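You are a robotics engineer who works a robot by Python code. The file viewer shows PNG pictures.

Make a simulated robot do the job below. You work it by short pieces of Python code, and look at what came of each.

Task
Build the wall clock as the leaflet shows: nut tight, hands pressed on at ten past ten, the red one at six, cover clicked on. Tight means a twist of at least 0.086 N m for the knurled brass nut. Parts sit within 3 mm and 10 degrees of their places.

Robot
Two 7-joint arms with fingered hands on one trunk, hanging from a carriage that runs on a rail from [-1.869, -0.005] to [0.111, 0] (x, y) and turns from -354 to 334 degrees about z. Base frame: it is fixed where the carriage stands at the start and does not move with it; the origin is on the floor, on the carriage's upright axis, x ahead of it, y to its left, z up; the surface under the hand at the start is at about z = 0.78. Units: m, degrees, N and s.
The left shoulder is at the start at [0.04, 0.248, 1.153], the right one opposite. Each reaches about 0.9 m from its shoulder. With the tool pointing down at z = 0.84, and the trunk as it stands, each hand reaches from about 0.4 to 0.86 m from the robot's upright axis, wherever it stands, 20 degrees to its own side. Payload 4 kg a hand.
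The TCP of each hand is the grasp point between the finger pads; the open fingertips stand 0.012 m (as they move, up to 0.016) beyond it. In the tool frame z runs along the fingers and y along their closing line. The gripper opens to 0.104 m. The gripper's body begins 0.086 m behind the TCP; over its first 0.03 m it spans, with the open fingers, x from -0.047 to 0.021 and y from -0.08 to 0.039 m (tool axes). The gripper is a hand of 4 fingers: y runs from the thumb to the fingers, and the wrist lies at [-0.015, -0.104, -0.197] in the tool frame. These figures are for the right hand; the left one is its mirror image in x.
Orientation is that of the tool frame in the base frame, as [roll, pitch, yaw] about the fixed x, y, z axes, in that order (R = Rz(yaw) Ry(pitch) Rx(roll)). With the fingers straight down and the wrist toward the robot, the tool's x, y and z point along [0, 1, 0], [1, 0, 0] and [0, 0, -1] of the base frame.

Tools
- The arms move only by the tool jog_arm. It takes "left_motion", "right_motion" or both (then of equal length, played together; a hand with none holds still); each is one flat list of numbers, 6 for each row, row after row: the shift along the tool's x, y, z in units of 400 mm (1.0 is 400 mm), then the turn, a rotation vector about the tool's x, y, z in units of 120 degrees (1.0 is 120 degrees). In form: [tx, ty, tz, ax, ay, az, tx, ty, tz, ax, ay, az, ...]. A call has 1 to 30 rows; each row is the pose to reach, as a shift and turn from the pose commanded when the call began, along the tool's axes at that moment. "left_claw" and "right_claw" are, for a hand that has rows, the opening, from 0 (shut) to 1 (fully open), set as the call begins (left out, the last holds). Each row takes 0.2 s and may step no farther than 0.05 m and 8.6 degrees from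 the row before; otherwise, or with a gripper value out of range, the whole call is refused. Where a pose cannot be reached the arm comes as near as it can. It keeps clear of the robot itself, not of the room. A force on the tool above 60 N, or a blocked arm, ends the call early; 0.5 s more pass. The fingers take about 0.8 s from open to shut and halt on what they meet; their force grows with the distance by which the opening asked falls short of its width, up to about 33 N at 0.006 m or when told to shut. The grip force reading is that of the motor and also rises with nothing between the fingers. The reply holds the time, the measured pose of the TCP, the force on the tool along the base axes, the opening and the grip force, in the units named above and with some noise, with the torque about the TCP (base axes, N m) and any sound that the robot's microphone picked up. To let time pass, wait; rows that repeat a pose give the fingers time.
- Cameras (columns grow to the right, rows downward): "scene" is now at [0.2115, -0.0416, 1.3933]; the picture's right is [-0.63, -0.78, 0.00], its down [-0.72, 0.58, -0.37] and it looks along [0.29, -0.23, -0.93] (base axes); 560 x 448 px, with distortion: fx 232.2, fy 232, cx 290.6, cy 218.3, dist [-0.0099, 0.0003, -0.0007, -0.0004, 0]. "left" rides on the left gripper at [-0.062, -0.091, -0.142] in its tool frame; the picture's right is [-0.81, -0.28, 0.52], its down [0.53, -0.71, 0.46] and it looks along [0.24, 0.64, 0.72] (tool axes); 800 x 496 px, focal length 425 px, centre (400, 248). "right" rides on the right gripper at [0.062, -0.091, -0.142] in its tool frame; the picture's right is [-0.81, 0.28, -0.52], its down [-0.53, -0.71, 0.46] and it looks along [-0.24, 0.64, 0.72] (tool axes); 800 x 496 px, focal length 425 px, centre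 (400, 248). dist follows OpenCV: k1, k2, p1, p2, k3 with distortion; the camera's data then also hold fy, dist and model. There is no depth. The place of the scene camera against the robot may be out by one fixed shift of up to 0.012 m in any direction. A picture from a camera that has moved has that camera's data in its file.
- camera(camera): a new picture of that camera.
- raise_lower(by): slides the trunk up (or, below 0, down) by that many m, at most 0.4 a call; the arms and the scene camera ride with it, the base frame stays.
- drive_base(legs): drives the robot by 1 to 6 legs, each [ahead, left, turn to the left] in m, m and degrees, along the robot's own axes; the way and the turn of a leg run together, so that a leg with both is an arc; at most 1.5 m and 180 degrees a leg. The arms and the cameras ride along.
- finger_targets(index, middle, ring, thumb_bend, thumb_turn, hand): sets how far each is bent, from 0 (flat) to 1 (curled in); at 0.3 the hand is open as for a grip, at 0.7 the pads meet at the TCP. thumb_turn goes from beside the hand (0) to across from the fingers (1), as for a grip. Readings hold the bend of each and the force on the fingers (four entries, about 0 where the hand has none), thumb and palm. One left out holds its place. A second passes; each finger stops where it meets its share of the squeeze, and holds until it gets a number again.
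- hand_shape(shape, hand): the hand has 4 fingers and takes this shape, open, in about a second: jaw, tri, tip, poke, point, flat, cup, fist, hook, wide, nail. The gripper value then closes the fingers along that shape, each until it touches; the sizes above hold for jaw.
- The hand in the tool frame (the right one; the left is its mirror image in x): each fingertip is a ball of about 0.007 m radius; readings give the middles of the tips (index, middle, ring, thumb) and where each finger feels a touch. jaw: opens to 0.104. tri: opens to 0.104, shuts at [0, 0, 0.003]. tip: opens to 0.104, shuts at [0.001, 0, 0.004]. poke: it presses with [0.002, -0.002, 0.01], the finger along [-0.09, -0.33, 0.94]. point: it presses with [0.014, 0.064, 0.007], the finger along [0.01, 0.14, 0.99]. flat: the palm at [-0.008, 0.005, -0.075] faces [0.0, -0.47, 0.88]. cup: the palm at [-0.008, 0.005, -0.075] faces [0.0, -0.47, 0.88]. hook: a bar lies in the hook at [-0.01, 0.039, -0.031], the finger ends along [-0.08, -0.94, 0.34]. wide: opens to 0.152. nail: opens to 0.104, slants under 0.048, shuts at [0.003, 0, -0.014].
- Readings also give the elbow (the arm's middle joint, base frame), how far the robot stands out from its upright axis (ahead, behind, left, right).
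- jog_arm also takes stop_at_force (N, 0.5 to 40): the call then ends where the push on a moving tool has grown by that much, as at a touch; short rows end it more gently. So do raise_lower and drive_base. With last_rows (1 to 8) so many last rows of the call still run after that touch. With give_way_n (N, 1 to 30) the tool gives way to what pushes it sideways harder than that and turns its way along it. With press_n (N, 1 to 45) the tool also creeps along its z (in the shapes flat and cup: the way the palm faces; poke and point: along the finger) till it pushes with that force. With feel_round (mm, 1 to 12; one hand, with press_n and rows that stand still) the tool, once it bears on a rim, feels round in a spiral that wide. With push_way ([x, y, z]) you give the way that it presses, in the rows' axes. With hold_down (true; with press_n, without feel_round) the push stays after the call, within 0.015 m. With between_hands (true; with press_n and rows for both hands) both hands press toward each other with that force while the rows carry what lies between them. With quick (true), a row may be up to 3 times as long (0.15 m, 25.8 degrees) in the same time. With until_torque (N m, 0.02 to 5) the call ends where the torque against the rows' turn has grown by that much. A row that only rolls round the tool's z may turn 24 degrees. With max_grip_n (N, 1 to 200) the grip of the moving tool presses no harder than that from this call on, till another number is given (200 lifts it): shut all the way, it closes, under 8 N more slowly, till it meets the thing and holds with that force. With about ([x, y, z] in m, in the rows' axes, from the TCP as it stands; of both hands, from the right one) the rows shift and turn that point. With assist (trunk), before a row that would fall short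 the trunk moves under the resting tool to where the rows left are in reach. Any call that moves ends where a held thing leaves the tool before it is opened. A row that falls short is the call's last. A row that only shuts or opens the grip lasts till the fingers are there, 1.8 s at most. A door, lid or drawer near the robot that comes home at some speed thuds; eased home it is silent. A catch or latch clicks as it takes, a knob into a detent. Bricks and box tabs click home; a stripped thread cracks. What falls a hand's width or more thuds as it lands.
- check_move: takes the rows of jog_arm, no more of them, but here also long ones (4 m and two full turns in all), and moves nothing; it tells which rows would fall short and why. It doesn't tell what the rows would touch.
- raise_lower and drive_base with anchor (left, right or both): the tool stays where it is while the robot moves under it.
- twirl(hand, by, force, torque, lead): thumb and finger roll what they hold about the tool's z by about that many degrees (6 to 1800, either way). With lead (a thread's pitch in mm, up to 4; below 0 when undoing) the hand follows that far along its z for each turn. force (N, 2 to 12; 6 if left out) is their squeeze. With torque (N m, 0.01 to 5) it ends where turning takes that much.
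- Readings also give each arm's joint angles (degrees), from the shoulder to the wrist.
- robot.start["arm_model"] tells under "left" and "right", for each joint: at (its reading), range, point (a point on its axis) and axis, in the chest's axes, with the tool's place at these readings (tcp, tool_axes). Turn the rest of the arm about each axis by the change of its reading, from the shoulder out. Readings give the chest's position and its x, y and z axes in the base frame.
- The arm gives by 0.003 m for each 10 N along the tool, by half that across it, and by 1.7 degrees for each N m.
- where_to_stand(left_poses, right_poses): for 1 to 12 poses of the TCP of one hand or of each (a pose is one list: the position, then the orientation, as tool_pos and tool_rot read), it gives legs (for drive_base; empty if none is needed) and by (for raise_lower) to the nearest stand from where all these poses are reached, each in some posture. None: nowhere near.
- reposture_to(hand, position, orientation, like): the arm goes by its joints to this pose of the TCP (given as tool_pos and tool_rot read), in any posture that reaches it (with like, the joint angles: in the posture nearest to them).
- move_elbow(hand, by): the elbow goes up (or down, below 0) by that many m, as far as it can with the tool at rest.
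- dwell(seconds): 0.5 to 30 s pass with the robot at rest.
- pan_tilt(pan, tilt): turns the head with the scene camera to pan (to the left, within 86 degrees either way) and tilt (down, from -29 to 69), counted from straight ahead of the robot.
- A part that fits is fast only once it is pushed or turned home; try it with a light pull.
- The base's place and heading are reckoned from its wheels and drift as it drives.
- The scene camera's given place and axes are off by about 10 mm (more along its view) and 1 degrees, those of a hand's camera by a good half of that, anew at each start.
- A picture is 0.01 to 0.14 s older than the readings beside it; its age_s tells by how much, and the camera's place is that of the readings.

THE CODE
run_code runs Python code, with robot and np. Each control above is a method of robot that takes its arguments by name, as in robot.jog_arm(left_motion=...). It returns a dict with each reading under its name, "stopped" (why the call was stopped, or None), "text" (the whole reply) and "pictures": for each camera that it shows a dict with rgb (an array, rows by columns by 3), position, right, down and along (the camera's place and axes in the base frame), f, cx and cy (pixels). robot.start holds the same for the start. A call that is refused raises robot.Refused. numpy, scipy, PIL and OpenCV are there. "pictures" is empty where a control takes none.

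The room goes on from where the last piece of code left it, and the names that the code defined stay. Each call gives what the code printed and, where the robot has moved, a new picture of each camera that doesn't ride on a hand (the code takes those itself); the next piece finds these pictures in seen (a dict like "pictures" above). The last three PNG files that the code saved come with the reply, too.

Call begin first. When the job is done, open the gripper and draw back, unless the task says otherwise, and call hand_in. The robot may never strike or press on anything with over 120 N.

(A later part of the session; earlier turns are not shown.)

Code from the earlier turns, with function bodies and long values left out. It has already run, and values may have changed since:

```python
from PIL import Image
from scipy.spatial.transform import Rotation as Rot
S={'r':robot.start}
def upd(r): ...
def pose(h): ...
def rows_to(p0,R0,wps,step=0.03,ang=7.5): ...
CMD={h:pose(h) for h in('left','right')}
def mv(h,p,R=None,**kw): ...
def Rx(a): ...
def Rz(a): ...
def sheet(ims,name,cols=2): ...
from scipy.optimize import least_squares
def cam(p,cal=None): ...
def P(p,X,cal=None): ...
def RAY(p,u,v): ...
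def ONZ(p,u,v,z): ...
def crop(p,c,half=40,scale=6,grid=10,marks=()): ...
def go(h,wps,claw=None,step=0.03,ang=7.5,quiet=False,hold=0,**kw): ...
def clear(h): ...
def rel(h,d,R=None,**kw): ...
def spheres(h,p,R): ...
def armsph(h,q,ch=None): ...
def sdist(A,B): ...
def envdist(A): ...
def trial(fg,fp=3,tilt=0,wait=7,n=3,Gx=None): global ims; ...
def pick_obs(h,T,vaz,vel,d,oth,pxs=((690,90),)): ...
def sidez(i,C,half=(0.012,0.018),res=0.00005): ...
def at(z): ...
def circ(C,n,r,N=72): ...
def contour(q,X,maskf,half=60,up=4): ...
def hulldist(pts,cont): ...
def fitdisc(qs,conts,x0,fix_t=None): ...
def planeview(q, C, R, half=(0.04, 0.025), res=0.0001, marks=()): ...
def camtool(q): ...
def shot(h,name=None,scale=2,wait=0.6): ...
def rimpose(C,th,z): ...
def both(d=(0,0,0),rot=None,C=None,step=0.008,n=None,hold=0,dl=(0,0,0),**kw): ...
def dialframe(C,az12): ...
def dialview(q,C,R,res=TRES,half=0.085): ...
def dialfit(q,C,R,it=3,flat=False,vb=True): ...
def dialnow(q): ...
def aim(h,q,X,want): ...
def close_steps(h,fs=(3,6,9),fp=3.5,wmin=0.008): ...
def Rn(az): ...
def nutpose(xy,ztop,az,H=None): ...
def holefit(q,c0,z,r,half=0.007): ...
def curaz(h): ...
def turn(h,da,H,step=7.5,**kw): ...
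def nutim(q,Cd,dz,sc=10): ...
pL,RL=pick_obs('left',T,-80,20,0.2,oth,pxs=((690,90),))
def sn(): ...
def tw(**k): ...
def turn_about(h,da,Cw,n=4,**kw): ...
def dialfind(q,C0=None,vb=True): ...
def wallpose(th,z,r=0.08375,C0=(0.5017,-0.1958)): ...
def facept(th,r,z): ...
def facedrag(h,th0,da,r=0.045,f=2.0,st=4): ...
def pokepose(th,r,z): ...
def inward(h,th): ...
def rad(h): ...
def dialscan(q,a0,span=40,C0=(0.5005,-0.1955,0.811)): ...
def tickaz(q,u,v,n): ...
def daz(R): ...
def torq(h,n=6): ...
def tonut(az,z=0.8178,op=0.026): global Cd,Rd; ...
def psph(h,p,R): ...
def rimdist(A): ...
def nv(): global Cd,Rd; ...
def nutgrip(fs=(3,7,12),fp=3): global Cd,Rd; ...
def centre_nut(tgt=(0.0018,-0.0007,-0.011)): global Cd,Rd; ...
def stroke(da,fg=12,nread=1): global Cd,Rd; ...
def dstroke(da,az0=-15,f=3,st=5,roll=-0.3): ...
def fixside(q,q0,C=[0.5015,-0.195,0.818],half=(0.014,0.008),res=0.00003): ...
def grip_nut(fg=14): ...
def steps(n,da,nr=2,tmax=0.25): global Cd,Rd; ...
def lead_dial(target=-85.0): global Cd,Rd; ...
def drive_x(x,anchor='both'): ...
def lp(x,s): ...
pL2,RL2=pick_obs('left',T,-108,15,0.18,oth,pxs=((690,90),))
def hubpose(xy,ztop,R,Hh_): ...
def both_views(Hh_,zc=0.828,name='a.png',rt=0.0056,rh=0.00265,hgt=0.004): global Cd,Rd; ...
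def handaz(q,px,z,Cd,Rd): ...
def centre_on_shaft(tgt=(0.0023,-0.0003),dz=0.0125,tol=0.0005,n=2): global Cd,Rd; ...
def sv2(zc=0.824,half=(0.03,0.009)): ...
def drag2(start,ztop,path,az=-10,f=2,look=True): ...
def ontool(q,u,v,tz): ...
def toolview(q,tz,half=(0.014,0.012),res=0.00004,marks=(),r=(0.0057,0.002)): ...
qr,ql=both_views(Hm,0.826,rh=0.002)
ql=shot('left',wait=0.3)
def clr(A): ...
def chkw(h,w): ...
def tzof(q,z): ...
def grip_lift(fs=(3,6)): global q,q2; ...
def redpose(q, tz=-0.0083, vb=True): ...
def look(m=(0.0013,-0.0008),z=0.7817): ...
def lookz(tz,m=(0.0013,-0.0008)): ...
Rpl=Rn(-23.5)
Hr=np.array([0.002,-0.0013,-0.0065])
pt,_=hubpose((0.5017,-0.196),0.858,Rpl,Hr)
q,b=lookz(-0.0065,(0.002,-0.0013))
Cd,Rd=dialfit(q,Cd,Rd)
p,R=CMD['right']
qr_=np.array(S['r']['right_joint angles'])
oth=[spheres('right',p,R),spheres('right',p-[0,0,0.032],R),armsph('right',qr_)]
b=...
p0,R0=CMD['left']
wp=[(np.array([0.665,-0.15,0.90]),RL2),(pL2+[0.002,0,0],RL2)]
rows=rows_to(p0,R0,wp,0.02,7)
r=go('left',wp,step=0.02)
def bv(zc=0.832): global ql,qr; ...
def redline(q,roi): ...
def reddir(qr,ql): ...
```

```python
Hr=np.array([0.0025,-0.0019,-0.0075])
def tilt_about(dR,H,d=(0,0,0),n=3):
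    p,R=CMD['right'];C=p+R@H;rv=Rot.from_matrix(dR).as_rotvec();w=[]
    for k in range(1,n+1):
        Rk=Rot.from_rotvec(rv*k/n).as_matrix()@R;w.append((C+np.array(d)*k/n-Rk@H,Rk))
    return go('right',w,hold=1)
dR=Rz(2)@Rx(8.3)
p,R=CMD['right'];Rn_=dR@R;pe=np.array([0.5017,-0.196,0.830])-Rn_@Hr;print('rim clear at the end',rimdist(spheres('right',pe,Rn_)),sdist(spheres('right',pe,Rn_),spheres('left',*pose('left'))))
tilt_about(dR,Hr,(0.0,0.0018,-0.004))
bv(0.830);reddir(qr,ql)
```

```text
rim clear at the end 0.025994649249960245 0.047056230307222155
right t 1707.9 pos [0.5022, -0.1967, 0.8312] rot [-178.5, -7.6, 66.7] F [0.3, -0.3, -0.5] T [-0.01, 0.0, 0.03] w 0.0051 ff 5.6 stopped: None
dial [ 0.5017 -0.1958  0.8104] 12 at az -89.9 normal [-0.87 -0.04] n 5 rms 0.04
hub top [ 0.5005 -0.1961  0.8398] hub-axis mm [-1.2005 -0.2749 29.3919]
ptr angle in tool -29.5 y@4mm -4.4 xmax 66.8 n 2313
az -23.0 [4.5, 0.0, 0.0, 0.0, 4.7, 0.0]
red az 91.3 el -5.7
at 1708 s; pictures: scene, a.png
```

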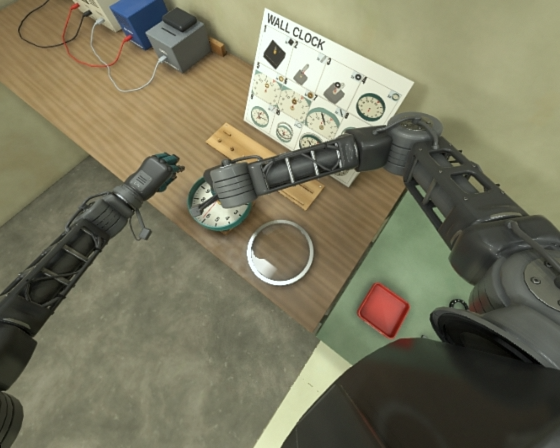

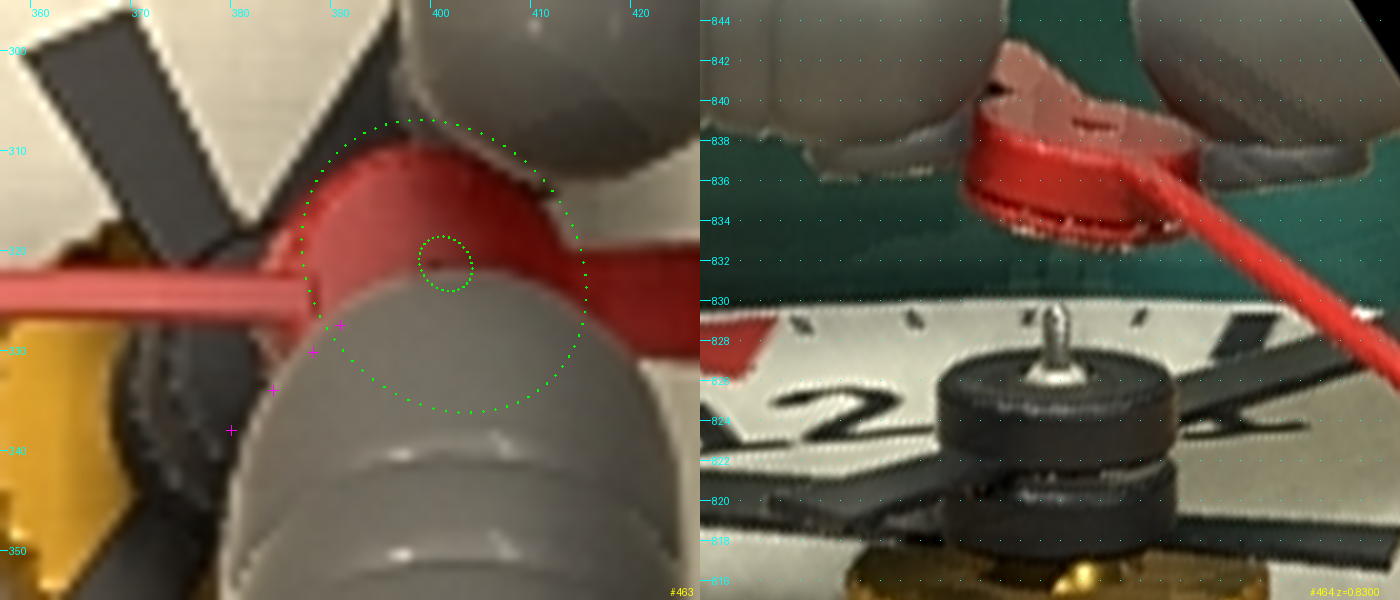

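```python
def solve_off(qr,ql,px,du,dz,bias=(-1,1)):
    X0=Cd+Rd@[0,0,0]+[0,0,0.0195];c,_=cam(ql);d=X0-c;el=-d[2]/np.hypot(d[0],d[1]);d[2]=0;d/=np.linalg.norm(d);rt=np.array([d[1],-d[0],0])
    el2=el-dz/0.172
    f=lambda x:np.r_[(P(qr,X0+x)+bias-np.array(px)).ravel()*0.0004,x@rt-du,x[2]+x@d*el2-dz]*1000
    s=least_squares(f,np.zeros(3),x_scale=0.001);print('off mm',s.x*1000,'res',s.fun.round(2));return s.x,X0
off,X0=solve_off(qr,ql,(401,324.5),(1095-1057)*5e-5,(305-123)*5e-5)
nrm=np.array([-0.15,0.10,1]);nrm/=np.linalg.norm(nrm)
Xt=ONZ(qr,401,324.5,X0[2]+off[2])
a=crop(qr,(398,322),(25,22),18,marks=[circ(Xt,nrm,0.0059),circ(Xt,nrm,0.0011,20),circ(Xt-nrm*0.0045,nrm,0.0059),X0]);a.save('a.png')
print('bottom hole off',(off-nrm*0.0045)*1000)
```

```text
off mm [-1.9482 -0.6154  9.0307] res [-0.13  0.25 -0.25  0.15]
bottom hole off [-1.2839 -1.0583  4.6021]
at 1708 s; pictures: a.png
```

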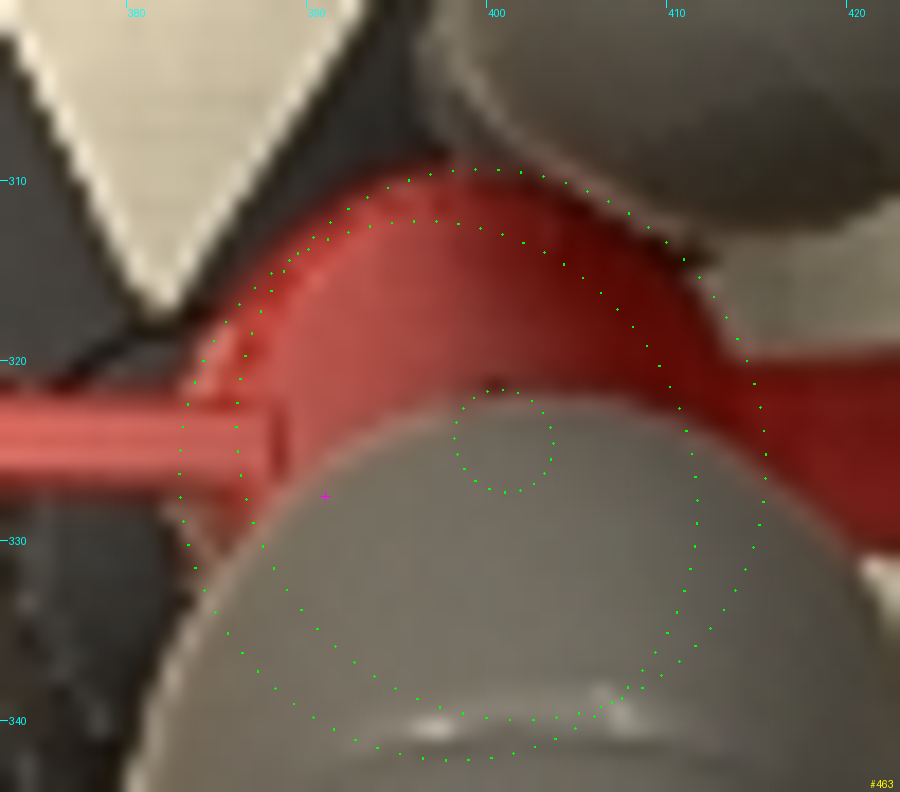

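```python
rel('right',[0.0012,0.0009,-0.0033],step=0.001,hold=1)
def bv2(zc=0.829):
    global qr,ql,Cd,Rd
    qr=shot('right',wait=0.3);ql=shot('left',wait=0)
    Cd,Rd=dialfit(qr,Cd,Rd);X0=Cd+[0,0,0.0195]
    a=crop(qr,(396,323),(25,21),14,marks=[X0])
    b=sidez(ql,[0.5015,-0.195,zc],(0.014,0.012),0.00004)
    sheet([a,b],'a.png',2);print('pin px',P(qr,X0),S['r']['right_grip_width'],S['r']['right_finger forces'])
    try:reddir(qr,ql)
    except Exception as e:print(e)
bv2()
```

```text
right t 1709.9 pos [0.5036, -0.1948, 0.8274] rot [-178.6, -7.6, 66.7] F [0.6, 0.0, -0.2] T [-0.03, 0.01, 0.02] w 0.006 ff 5.8 stopped: None
dial [ 0.5025 -0.1962  0.809 ] 12 at az -89.8 normal [-0.84  0.03] n 5 rms 0.04
pin px [397.857  329.6074] 0.006 [5.0, 0.1, 0.0, 0.0, 5.2, 0.1]
red az 93.6 el 0.7
at 1710 s; pictures: scene, a.png
```

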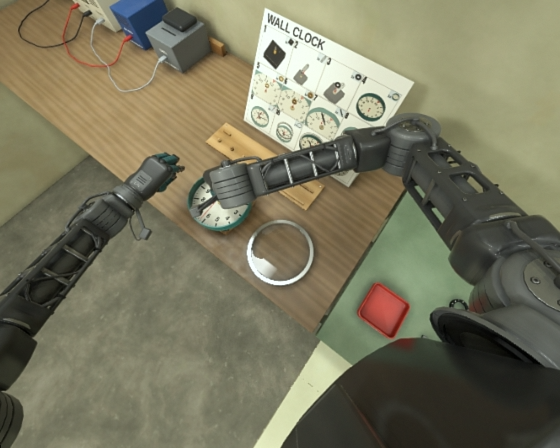

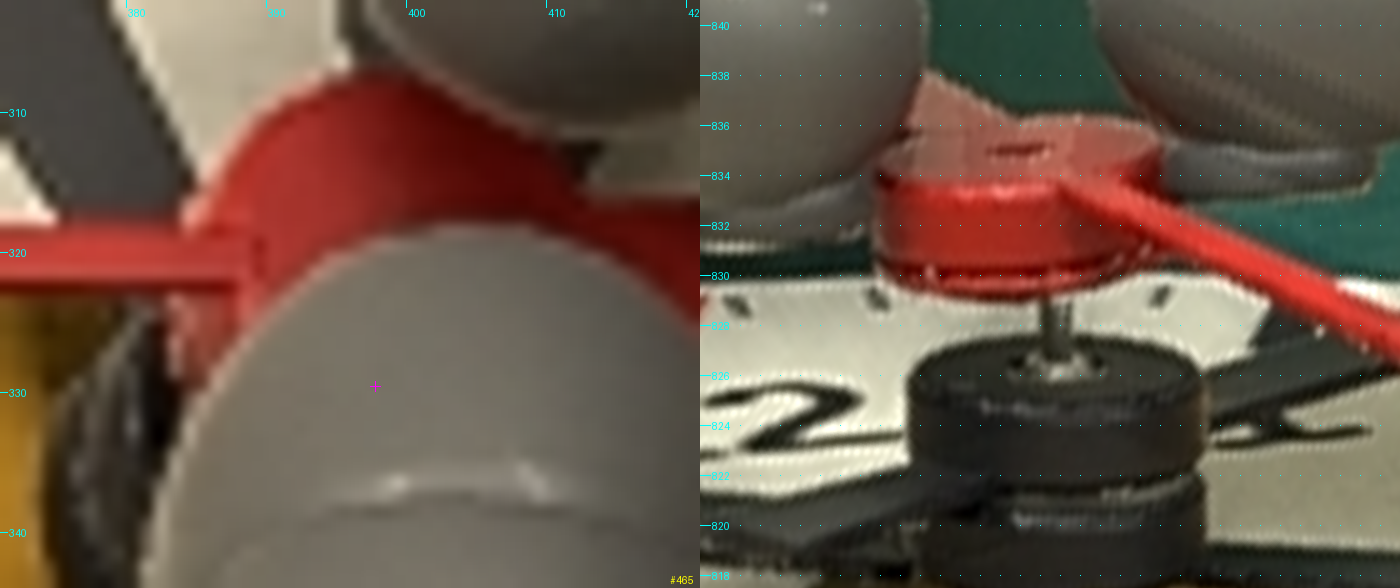

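```python
ims=[];qL0=ql
for k in range(4):
    q=shot('left',wait=0.5);ims.append(fixside(q,qL0,C=[0.5015,-0.195,0.831],half=(0.014,0.007),res=0.00004))
    print(S['r']['t'],S['r']['right_fingertips'][0],S['r']['right_fingertips'][3],S['r']['right_grip_width'])
sheet(ims,'b.png',2)
bv2()
```

```text
1710.9 [0.0041, 0.0092, -0.013] [0.0034, -0.0124, -0.015] 0.006
1711.4 [0.0041, 0.0092, -0.013] [0.0034, -0.0124, -0.015] 0.006
1712.0 [0.0041, 0.0092, -0.013] [0.0034, -0.0124, -0.015] 0.006
1712.5 [0.0041, 0.0092, -0.013] [0.0034, -0.0124, -0.015] 0.006
dial [ 0.5025 -0.1962  0.8091] 12 at az -89.8 normal [-0.79  0.04] n 5 rms 0.04
pin px [397.8327 329.6047] 0.006 [4.3, 0.1, 0.0, 0.0, 4.4, 0.1]
red az 91.3 el 0.8
at 1713 s; pictures: scene, b.png, a.png
```

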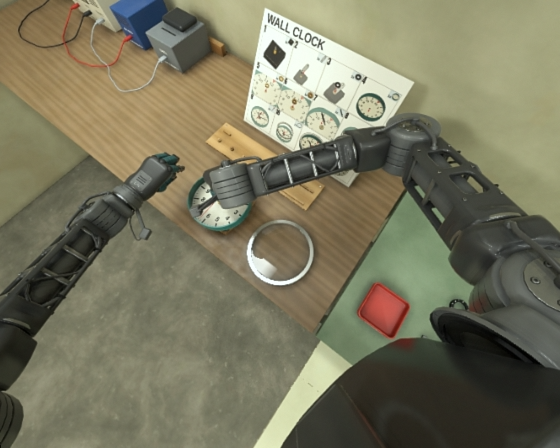

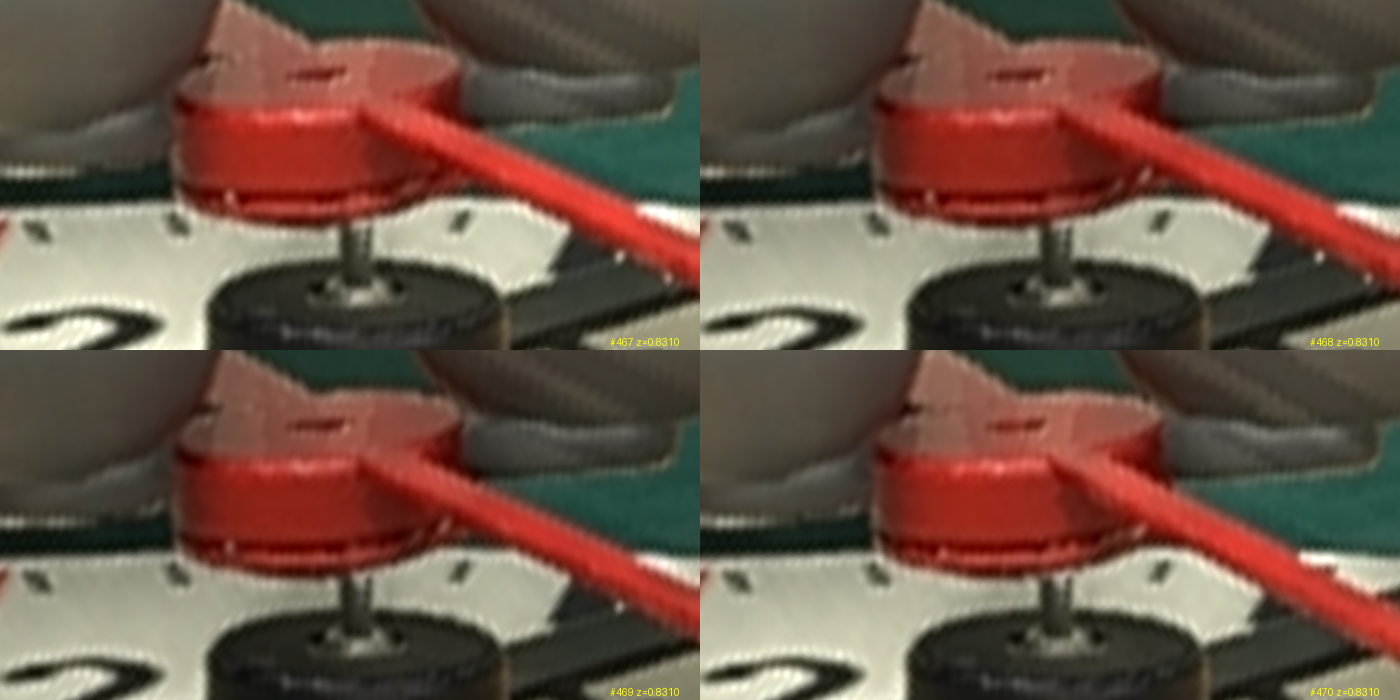

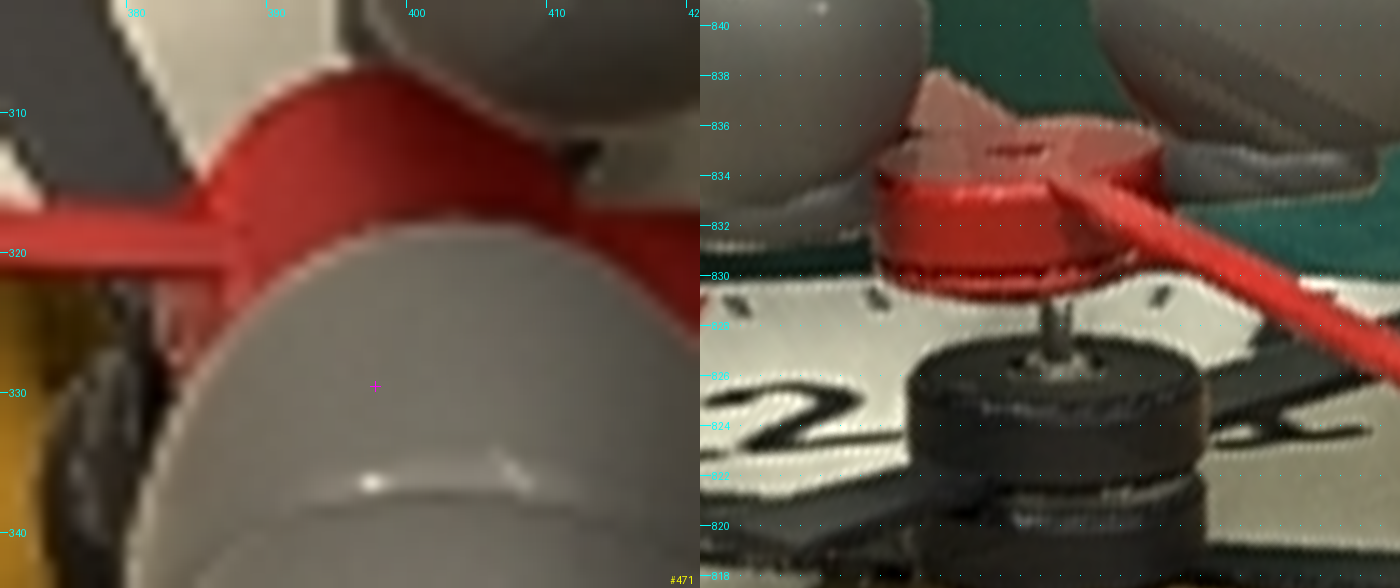

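```python
off,X0=solve_off(qr,ql,(400.2,321.5),(1018-1057)*4e-5,(280-150)*4e-5)
nrm=np.array([0.07,-0.02,1]);nrm/=np.linalg.norm(nrm)
Xt=ONZ(qr,400.2,321.5,X0[2]+off[2])
a=crop(qr,(398,322),(25,22),14,marks=[circ(Xt,nrm,0.0059),circ(Xt,nrm,0.0011,20),circ(Xt-nrm*0.0043,nrm,0.0059),X0]);a.save('b.png')
bo=off-nrm*0.0043;print('bottom hole off',bo*1000)
rel('right',[-bo[0]*0.8,-bo[1]*0.8,0],step=0.0007,hold=2)
bv2()
```

```text
off mm [1.7442 0.6353 5.3763] res [ 0.06 -0.11  0.11 -0.06]
bottom hole off [1.444  0.721  1.0877]
right t 1713.8 pos [0.5031, -0.1953, 0.8284] rot [-178.6, -7.6, 66.7] F [-0.5, -0.2, 0.6] T [-0.02, -0.01, 0.05] w 0.006 ff 5.8 stopped: None
dial [ 0.502  -0.1944  0.8099] 12 at az -89.8 normal [-0.91  0.13] n 5 rms 0.04
pin px [396.9089 326.7398] 0.006 [4.3, 0.0, 0.0, 0.1, 4.4, 0.0]
red az 91.3 el 0.7
at 1714 s; pictures: scene, b.png, a.png
```

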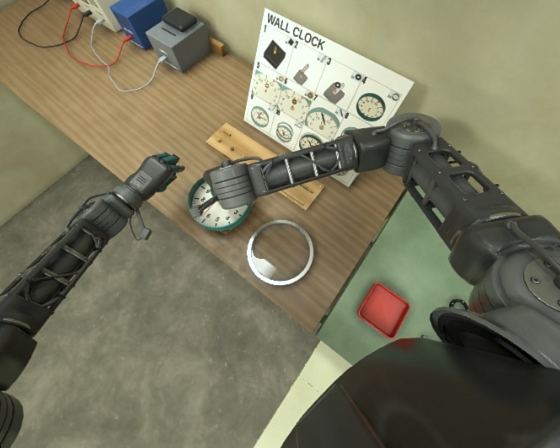

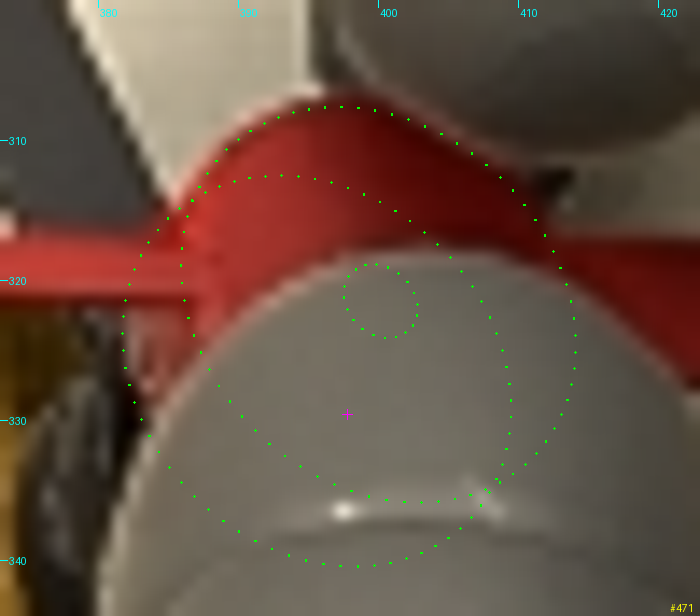

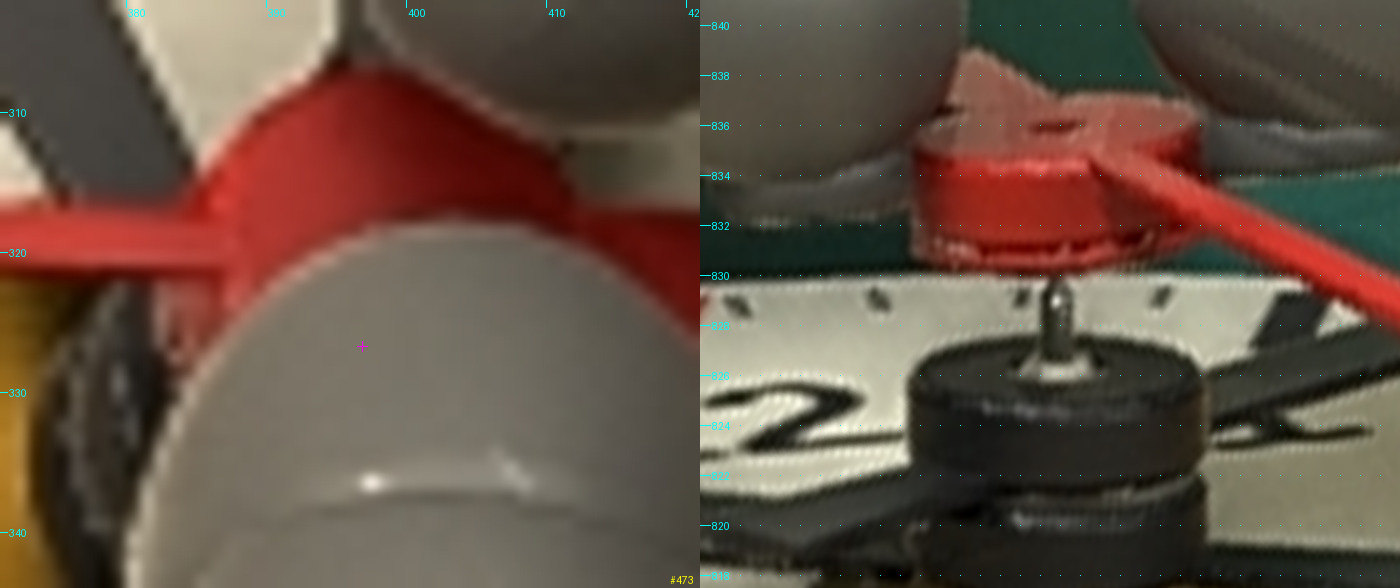

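```python
off,X0=solve_off(qr,ql,(400.1,321.1),(1058-1057)*4e-5,(280-126)*4e-5)
bo=off-nrm*0.0043;print('bottom hole off',bo*1000)
rel('right',[-bo[0]*0.6,-bo[1]*0.6,-0.0013],step=0.0007,hold=2)
bv2()
```

```text
off mm [0.2439 0.8683 6.3338] res [ 0.01 -0.01  0.01 -0.01]
bottom hole off [-0.0563  0.954   2.0452]
right t 1715.4 pos [0.503, -0.1962, 0.8273] rot [-178.6, -7.6, 66.7] F [-0.5, 0.0, 2.2] T [0.0, -0.05, 0.03] w 0.0056 ff 6.3 stopped: None
dial [ 0.5027 -0.1961  0.8086] 12 at az -89.8 normal [-0.84 -0.14] n 5 rms 0.04
pin px [397.7681 325.7138] 0.0056 [5.1, 0.1, 0.0, 0.1, 4.9, 0.0]
red az 91.3 el 2.0
at 1716 s; pictures: scene, a.png
```

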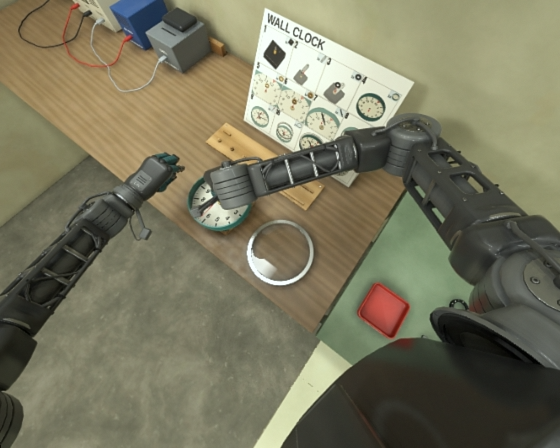

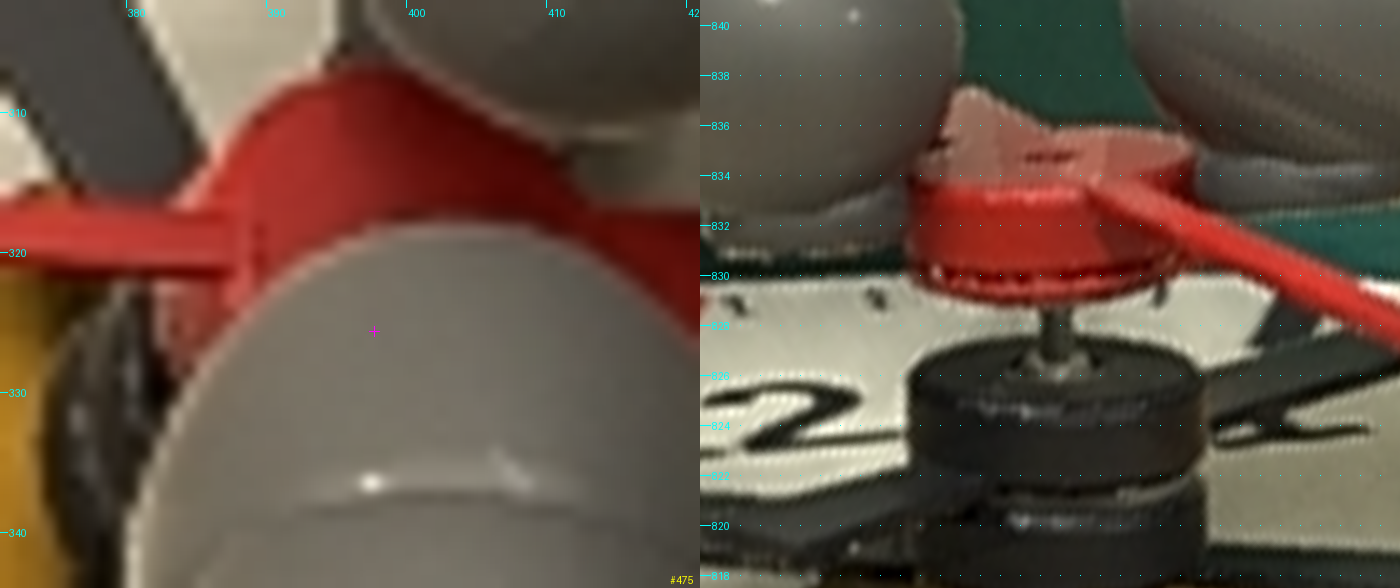

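```python
r=upd(robot.dwell(seconds=1));print(r['right_mean force'],r['right_finger forces'])
off,X0=solve_off(qr,ql,(400.2,321.0),(1050-1057)*4e-5,(280-157)*4e-5)
nrm=np.array([0.06,-0.03,1]);nrm/=np.linalg.norm(nrm)
bo=off-nrm*0.0045;print('bottom hole off',bo*1000)
Xt=ONZ(qr,400.2,321.0,X0[2]+off[2])
a=crop(qr,(392,325),(28,24),14,marks=[circ(Xt,nrm,0.0059),circ(Xt-nrm*0.0045,nrm,0.0059),X0,circ(Cd+[0,0,0.0160],[0,0,1],0.0059),circ(Cd+[0,0,0.0083],[0,0,1],0.0059)]);a.save('b.png')
```

```text
[-0.32, 0.09, 1.66] [5.1, 0.0, 0.0, 0.0, 4.7, 0.0]
off mm [0.4242 0.586  5.0288] res [ 0.03 -0.06  0.06 -0.04]
bottom hole off [0.1548 0.7207 0.5389]
at 1717 s; pictures: scene, b.png
```

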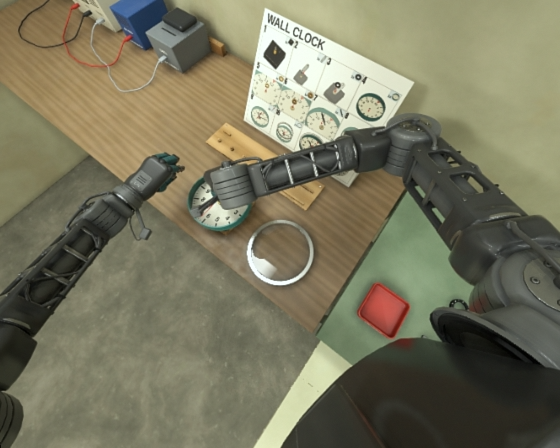

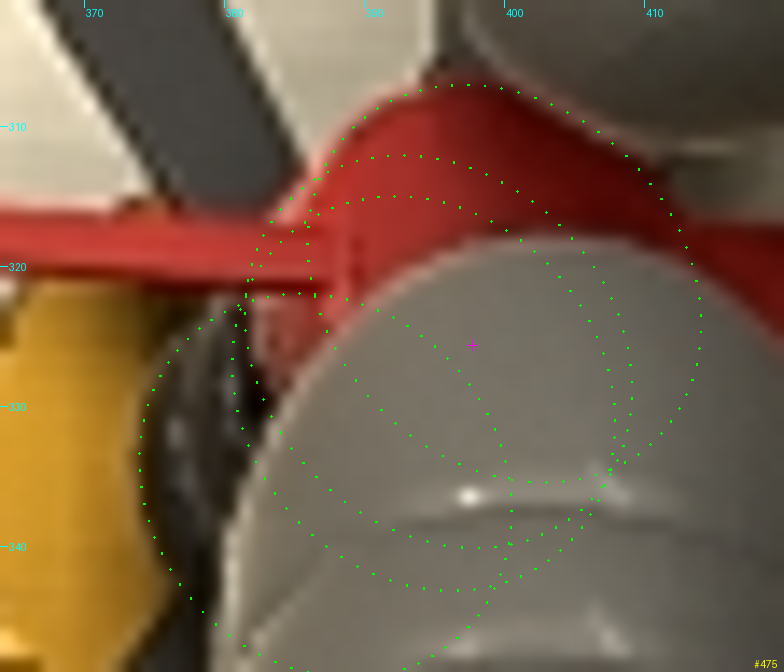

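```python
r=rel('right',[-0.0001,-0.0008,0.0001],step=0.0003,hold=3);print(r['right_mean force'])
bv2()
```

```text
right t 1718.4 pos [0.5033, -0.1966, 0.827] rot [-178.6, -7.6, 66.6] F [0.6, 0.0, 0.9] T [-0.02, -0.01, 0.0] w 0.0056 ff 5.8 stopped: None
[0.0, 0.1, 0.16]
dial [ 0.502  -0.196   0.8094] 12 at az -89.8 normal [-0.86  0.03] n 5 rms 0.05
pin px [394.4466 325.0305] 0.0057 [4.9, 0.0, 0.0, 0.0, 5.0, 0.0]
red az 88.2 el 0.2
at 1719 s; pictures: scene, a.png
```

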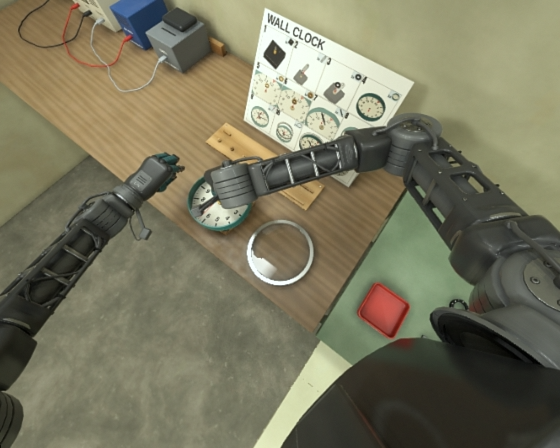

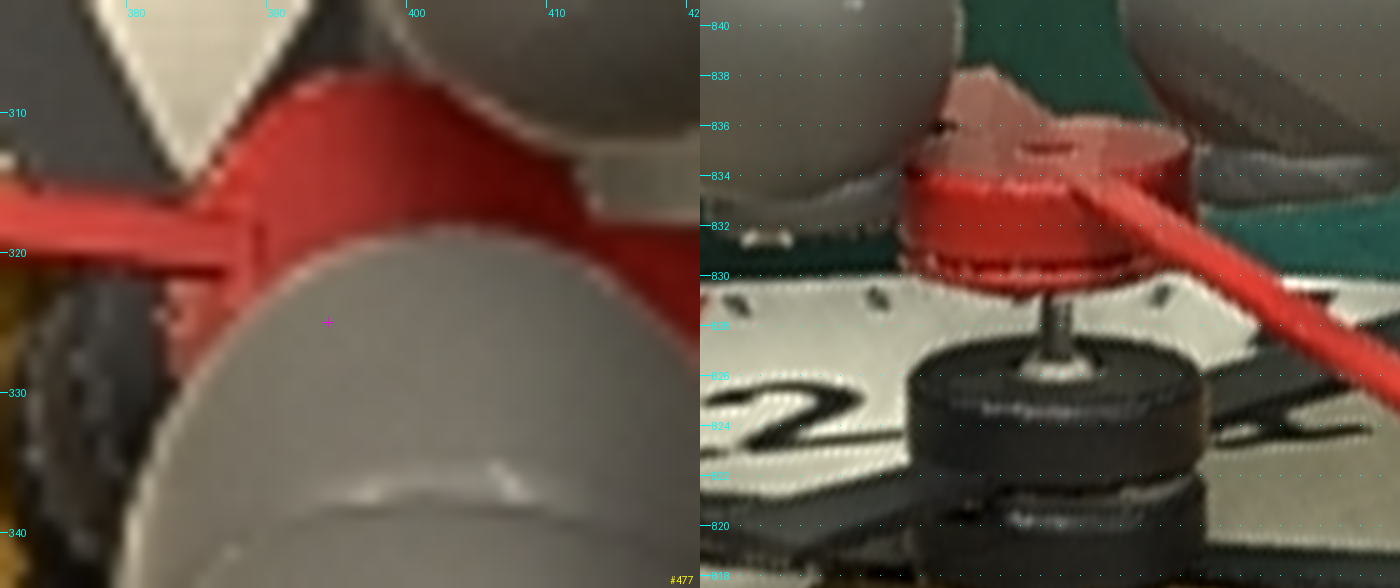

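```python
off,X0=solve_off(qr,ql,(400.7,321.3),(1047-1057)*4e-5,(280-148)*4e-5)
nrm=np.array([0.05,0.0,1]);nrm/=np.linalg.norm(nrm)
bo=off-nrm*0.0045;print('bottom hole off',bo*1000)
r=rel('right',[-bo[0]*0.5,-bo[1]*0.5,-0.001],step=0.0004,hold=3);print(r['right_mean force'])
bv2()
```

```text
off mm [ 0.0724 -0.9501  5.0838] res [ 0.01 -0.03  0.03 -0.02]
bottom hole off [-0.1524 -0.9501  0.5894]
right t 1720.2 pos [0.503, -0.1961, 0.8267] rot [-178.6, -7.6, 66.7] F [1.0, -0.6, 2.1] T [0.0, -0.02, 0.02] w 0.0061 ff 6.0 stopped: None
[0.38, -0.8, 1.41]
dial [ 0.5021 -0.196   0.8095] 12 at az -89.8 normal [-0.83  0.05] n 5 rms 0.04
pin px [395.9808 324.1033] 0.0061 [6.3, 0.1, 0.0, 0.0, 5.5, 0.1]
red az 88.2 el 1.0
at 1721 s; pictures: scene, a.png
```

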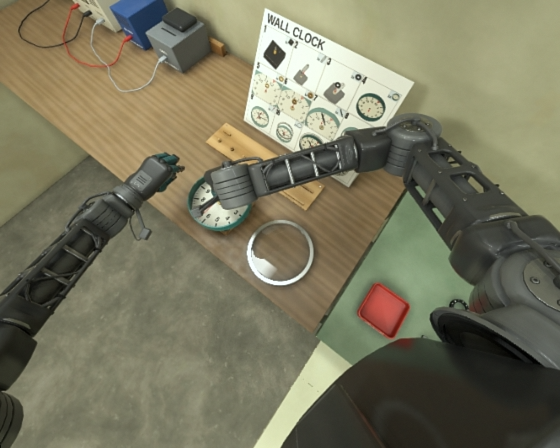

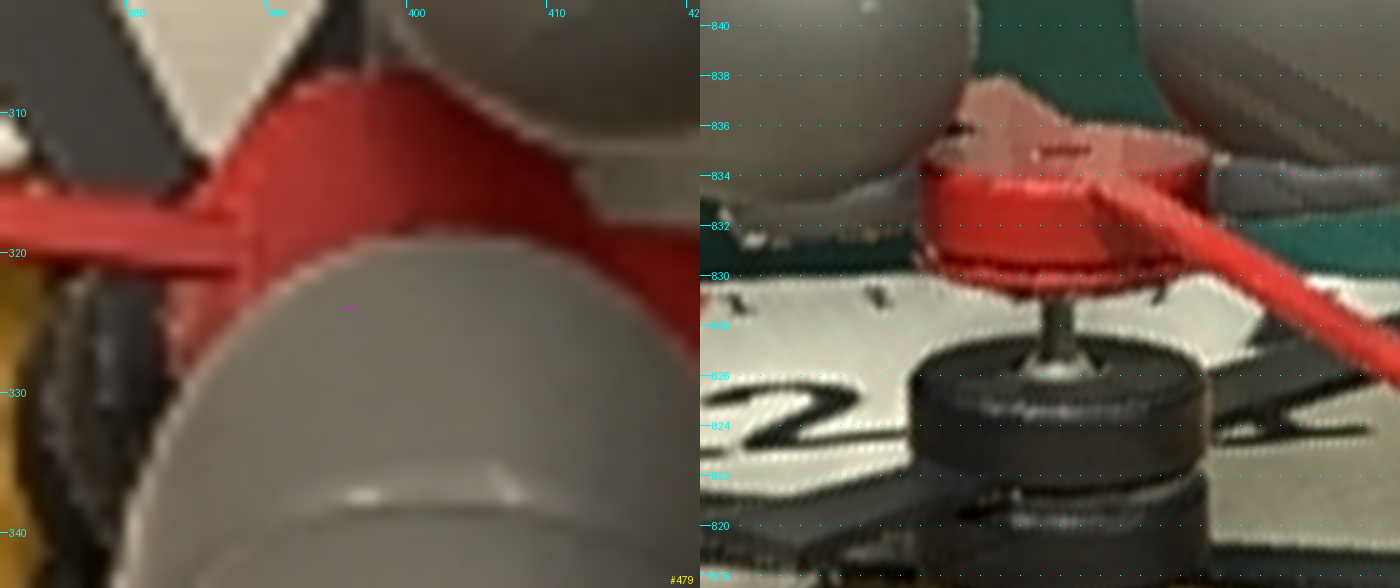

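```python
def ovl(px,du,dz,nrm,name='b.png',bias=(-0.6,0.6)):
    off,X0=solve_off(qr,ql,px,du,dz,bias);nrm=np.array(nrm,float);nrm/=np.linalg.norm(nrm)
    bo=off-nrm*0.005;print('bottom hole off',bo*1000)
    Xt=ONZ(qr,px[0],px[1],X0[2]+off[2])
    a=crop(qr,(392,325),(28,24),18,marks=[circ(Xt,nrm,0.0056),circ(Xt-nrm*0.0046,nrm,0.006),X0,circ(Cd+[0,0,0.0160],[0,0,1],0.0056),circ(Cd+[0,0,0.0086],[0,0,1],0.006)]);a.save(name);return bo
bo=ovl((400.8,321.3),(1064-1059)*4e-5,(280-152)*4e-5,(-0.01,-0.017,1))
```

```text
off mm [-0.4081 -0.22    4.9809] res [ 0.06 -0.11  0.12 -0.07]
bottom hole off [-0.3581 -0.135  -0.0182]
at 1721 s; pictures: b.png
```

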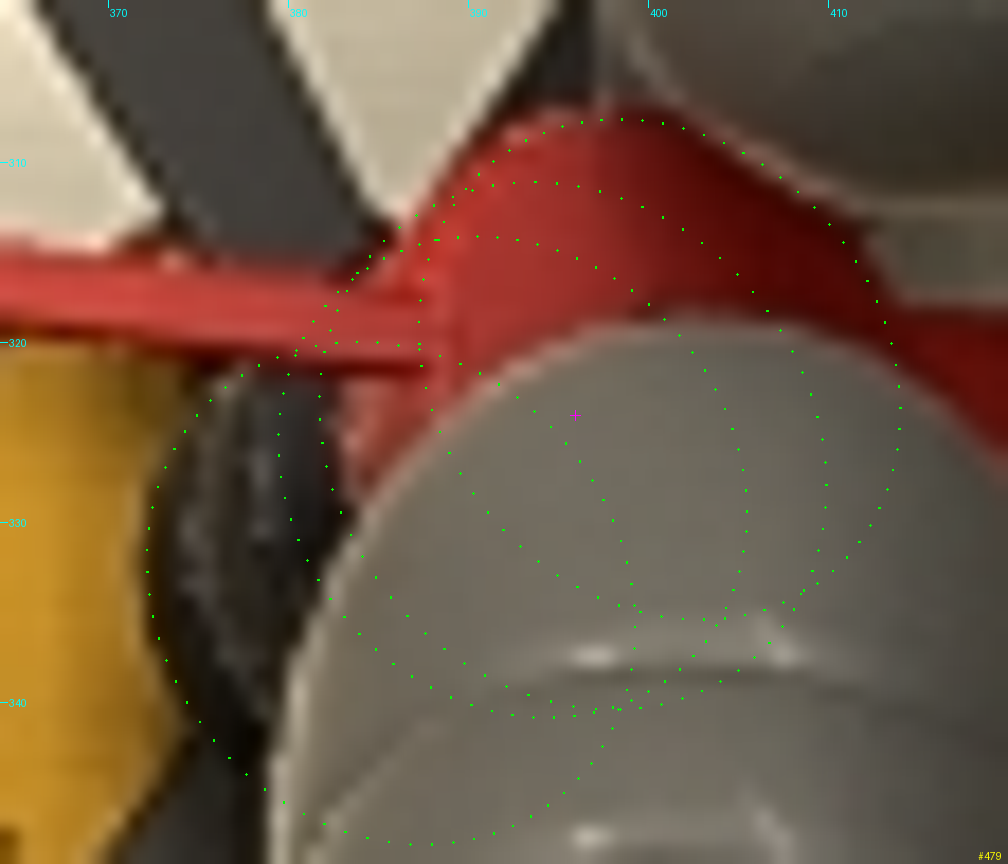

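```python
r=rel('right',[0.00015,0.0003,0.0001],step=0.0003,hold=3,quiet=True);print(r['right_mean force'],r['right_tool_pos'])
bv2()
```

```text
[0.56, -0.77, 1.68] [0.5029, -0.1961, 0.8266]
dial [ 0.5021 -0.196   0.8095] 12 at az -89.8 normal [-0.83  0.06] n 5 rms 0.04
pin px [396.0181 324.0507] 0.0061 [6.4, 0.1, 0.0, 0.0, 5.4, 0.0]
red az 88.1 el 1.0
at 1722 s; pictures: scene, a.png
```

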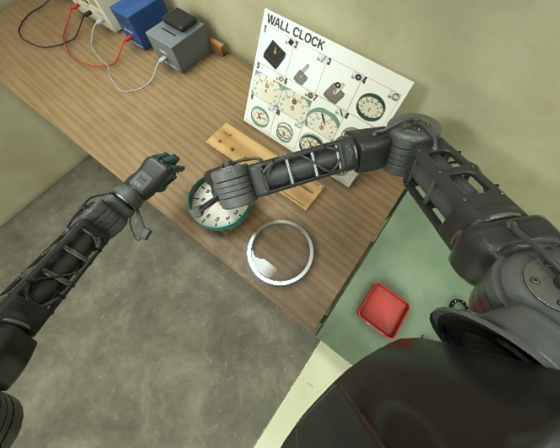

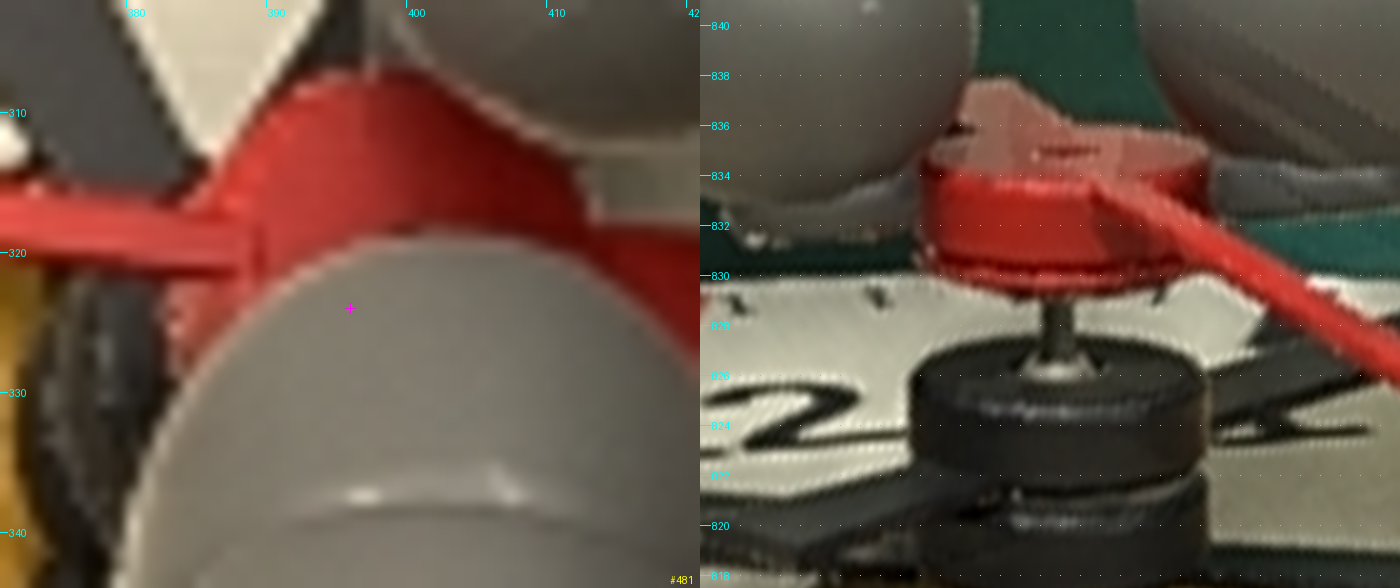

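```python
r=rel('right',[0.0004,0.0002,0.0002],step=0.0003,hold=3,quiet=True);print(r['right_mean force'],r['right_tool_pos'])
bv2()
```

```text
[0.56, -0.45, 1.82] [0.5029, -0.1961, 0.8266]
dial [ 0.5021 -0.196   0.8095] 12 at az -89.8 normal [-0.82  0.07] n 5 rms 0.04
pin px [396.0871 324.0074] 0.0061 [6.2, 0.1, 0.0, 0.0, 5.3, 0.0]
red az 88.1 el 1.0
at 1724 s; pictures: scene, a.png
```

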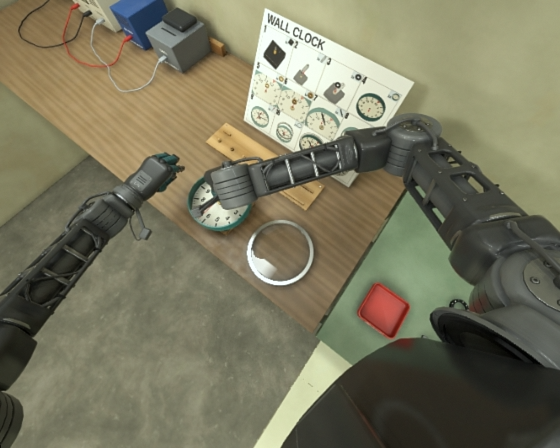

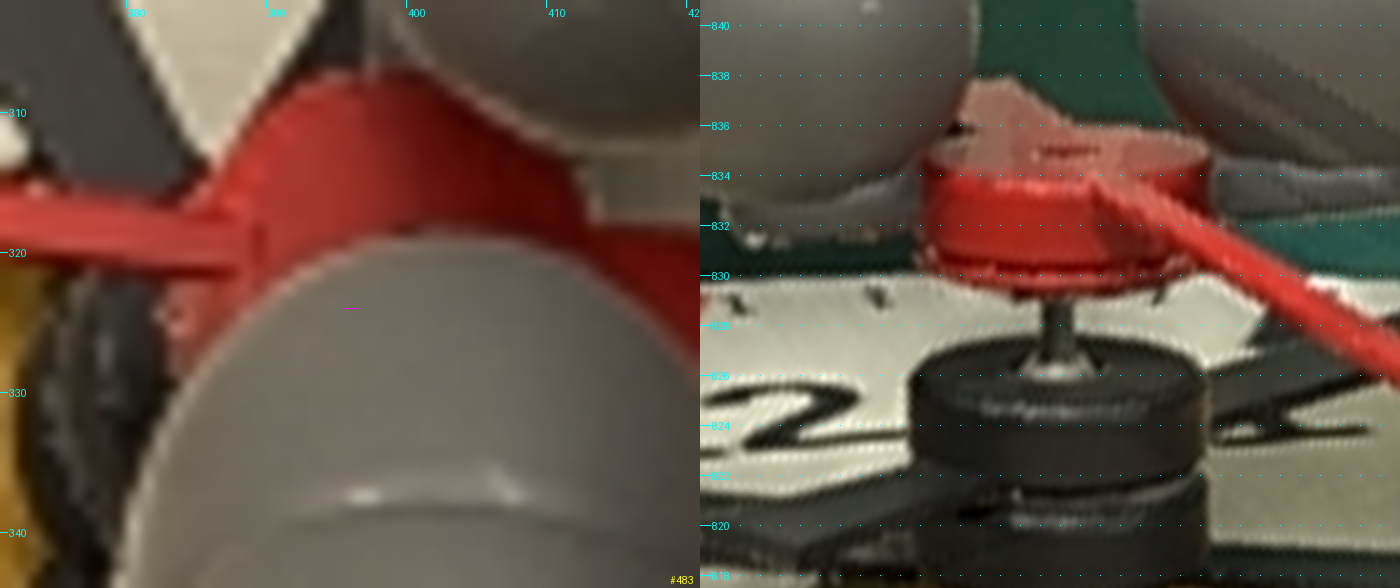

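```python
def trunk(by,**k):
    r=upd(robot.raise_lower(by=by,**k))
    for h in('left','right'):
        p,R=CMD[h];CMD[h]=(p+[0,0,by],R)
    print(r['stopped'],r['right_tool_pos'],r['right_contact_force'],[l for l in r['text'].split('\n') if 'heard' in l]);return r
trunk(0.0012)
r=upd(robot.dwell(seconds=0.6));print(r['right_mean force'])
bv2()
```

```text
None [0.5026, -0.1963, 0.8271] [-0.4, 0.5, 2.4] []
[-0.35, 0.19, 1.29]
dial [ 0.5019 -0.1965  0.8105] 12 at az -89.8 normal [-0.5   0.13] n 6 rms 0.05
pin px [397.3188 324.057 ] 0.0046 [5.5, 0.0, 0.1, 0.0, 5.1, 0.0]
red az 93.1 el 2.2
at 1726 s; pictures: scene, a.png
```

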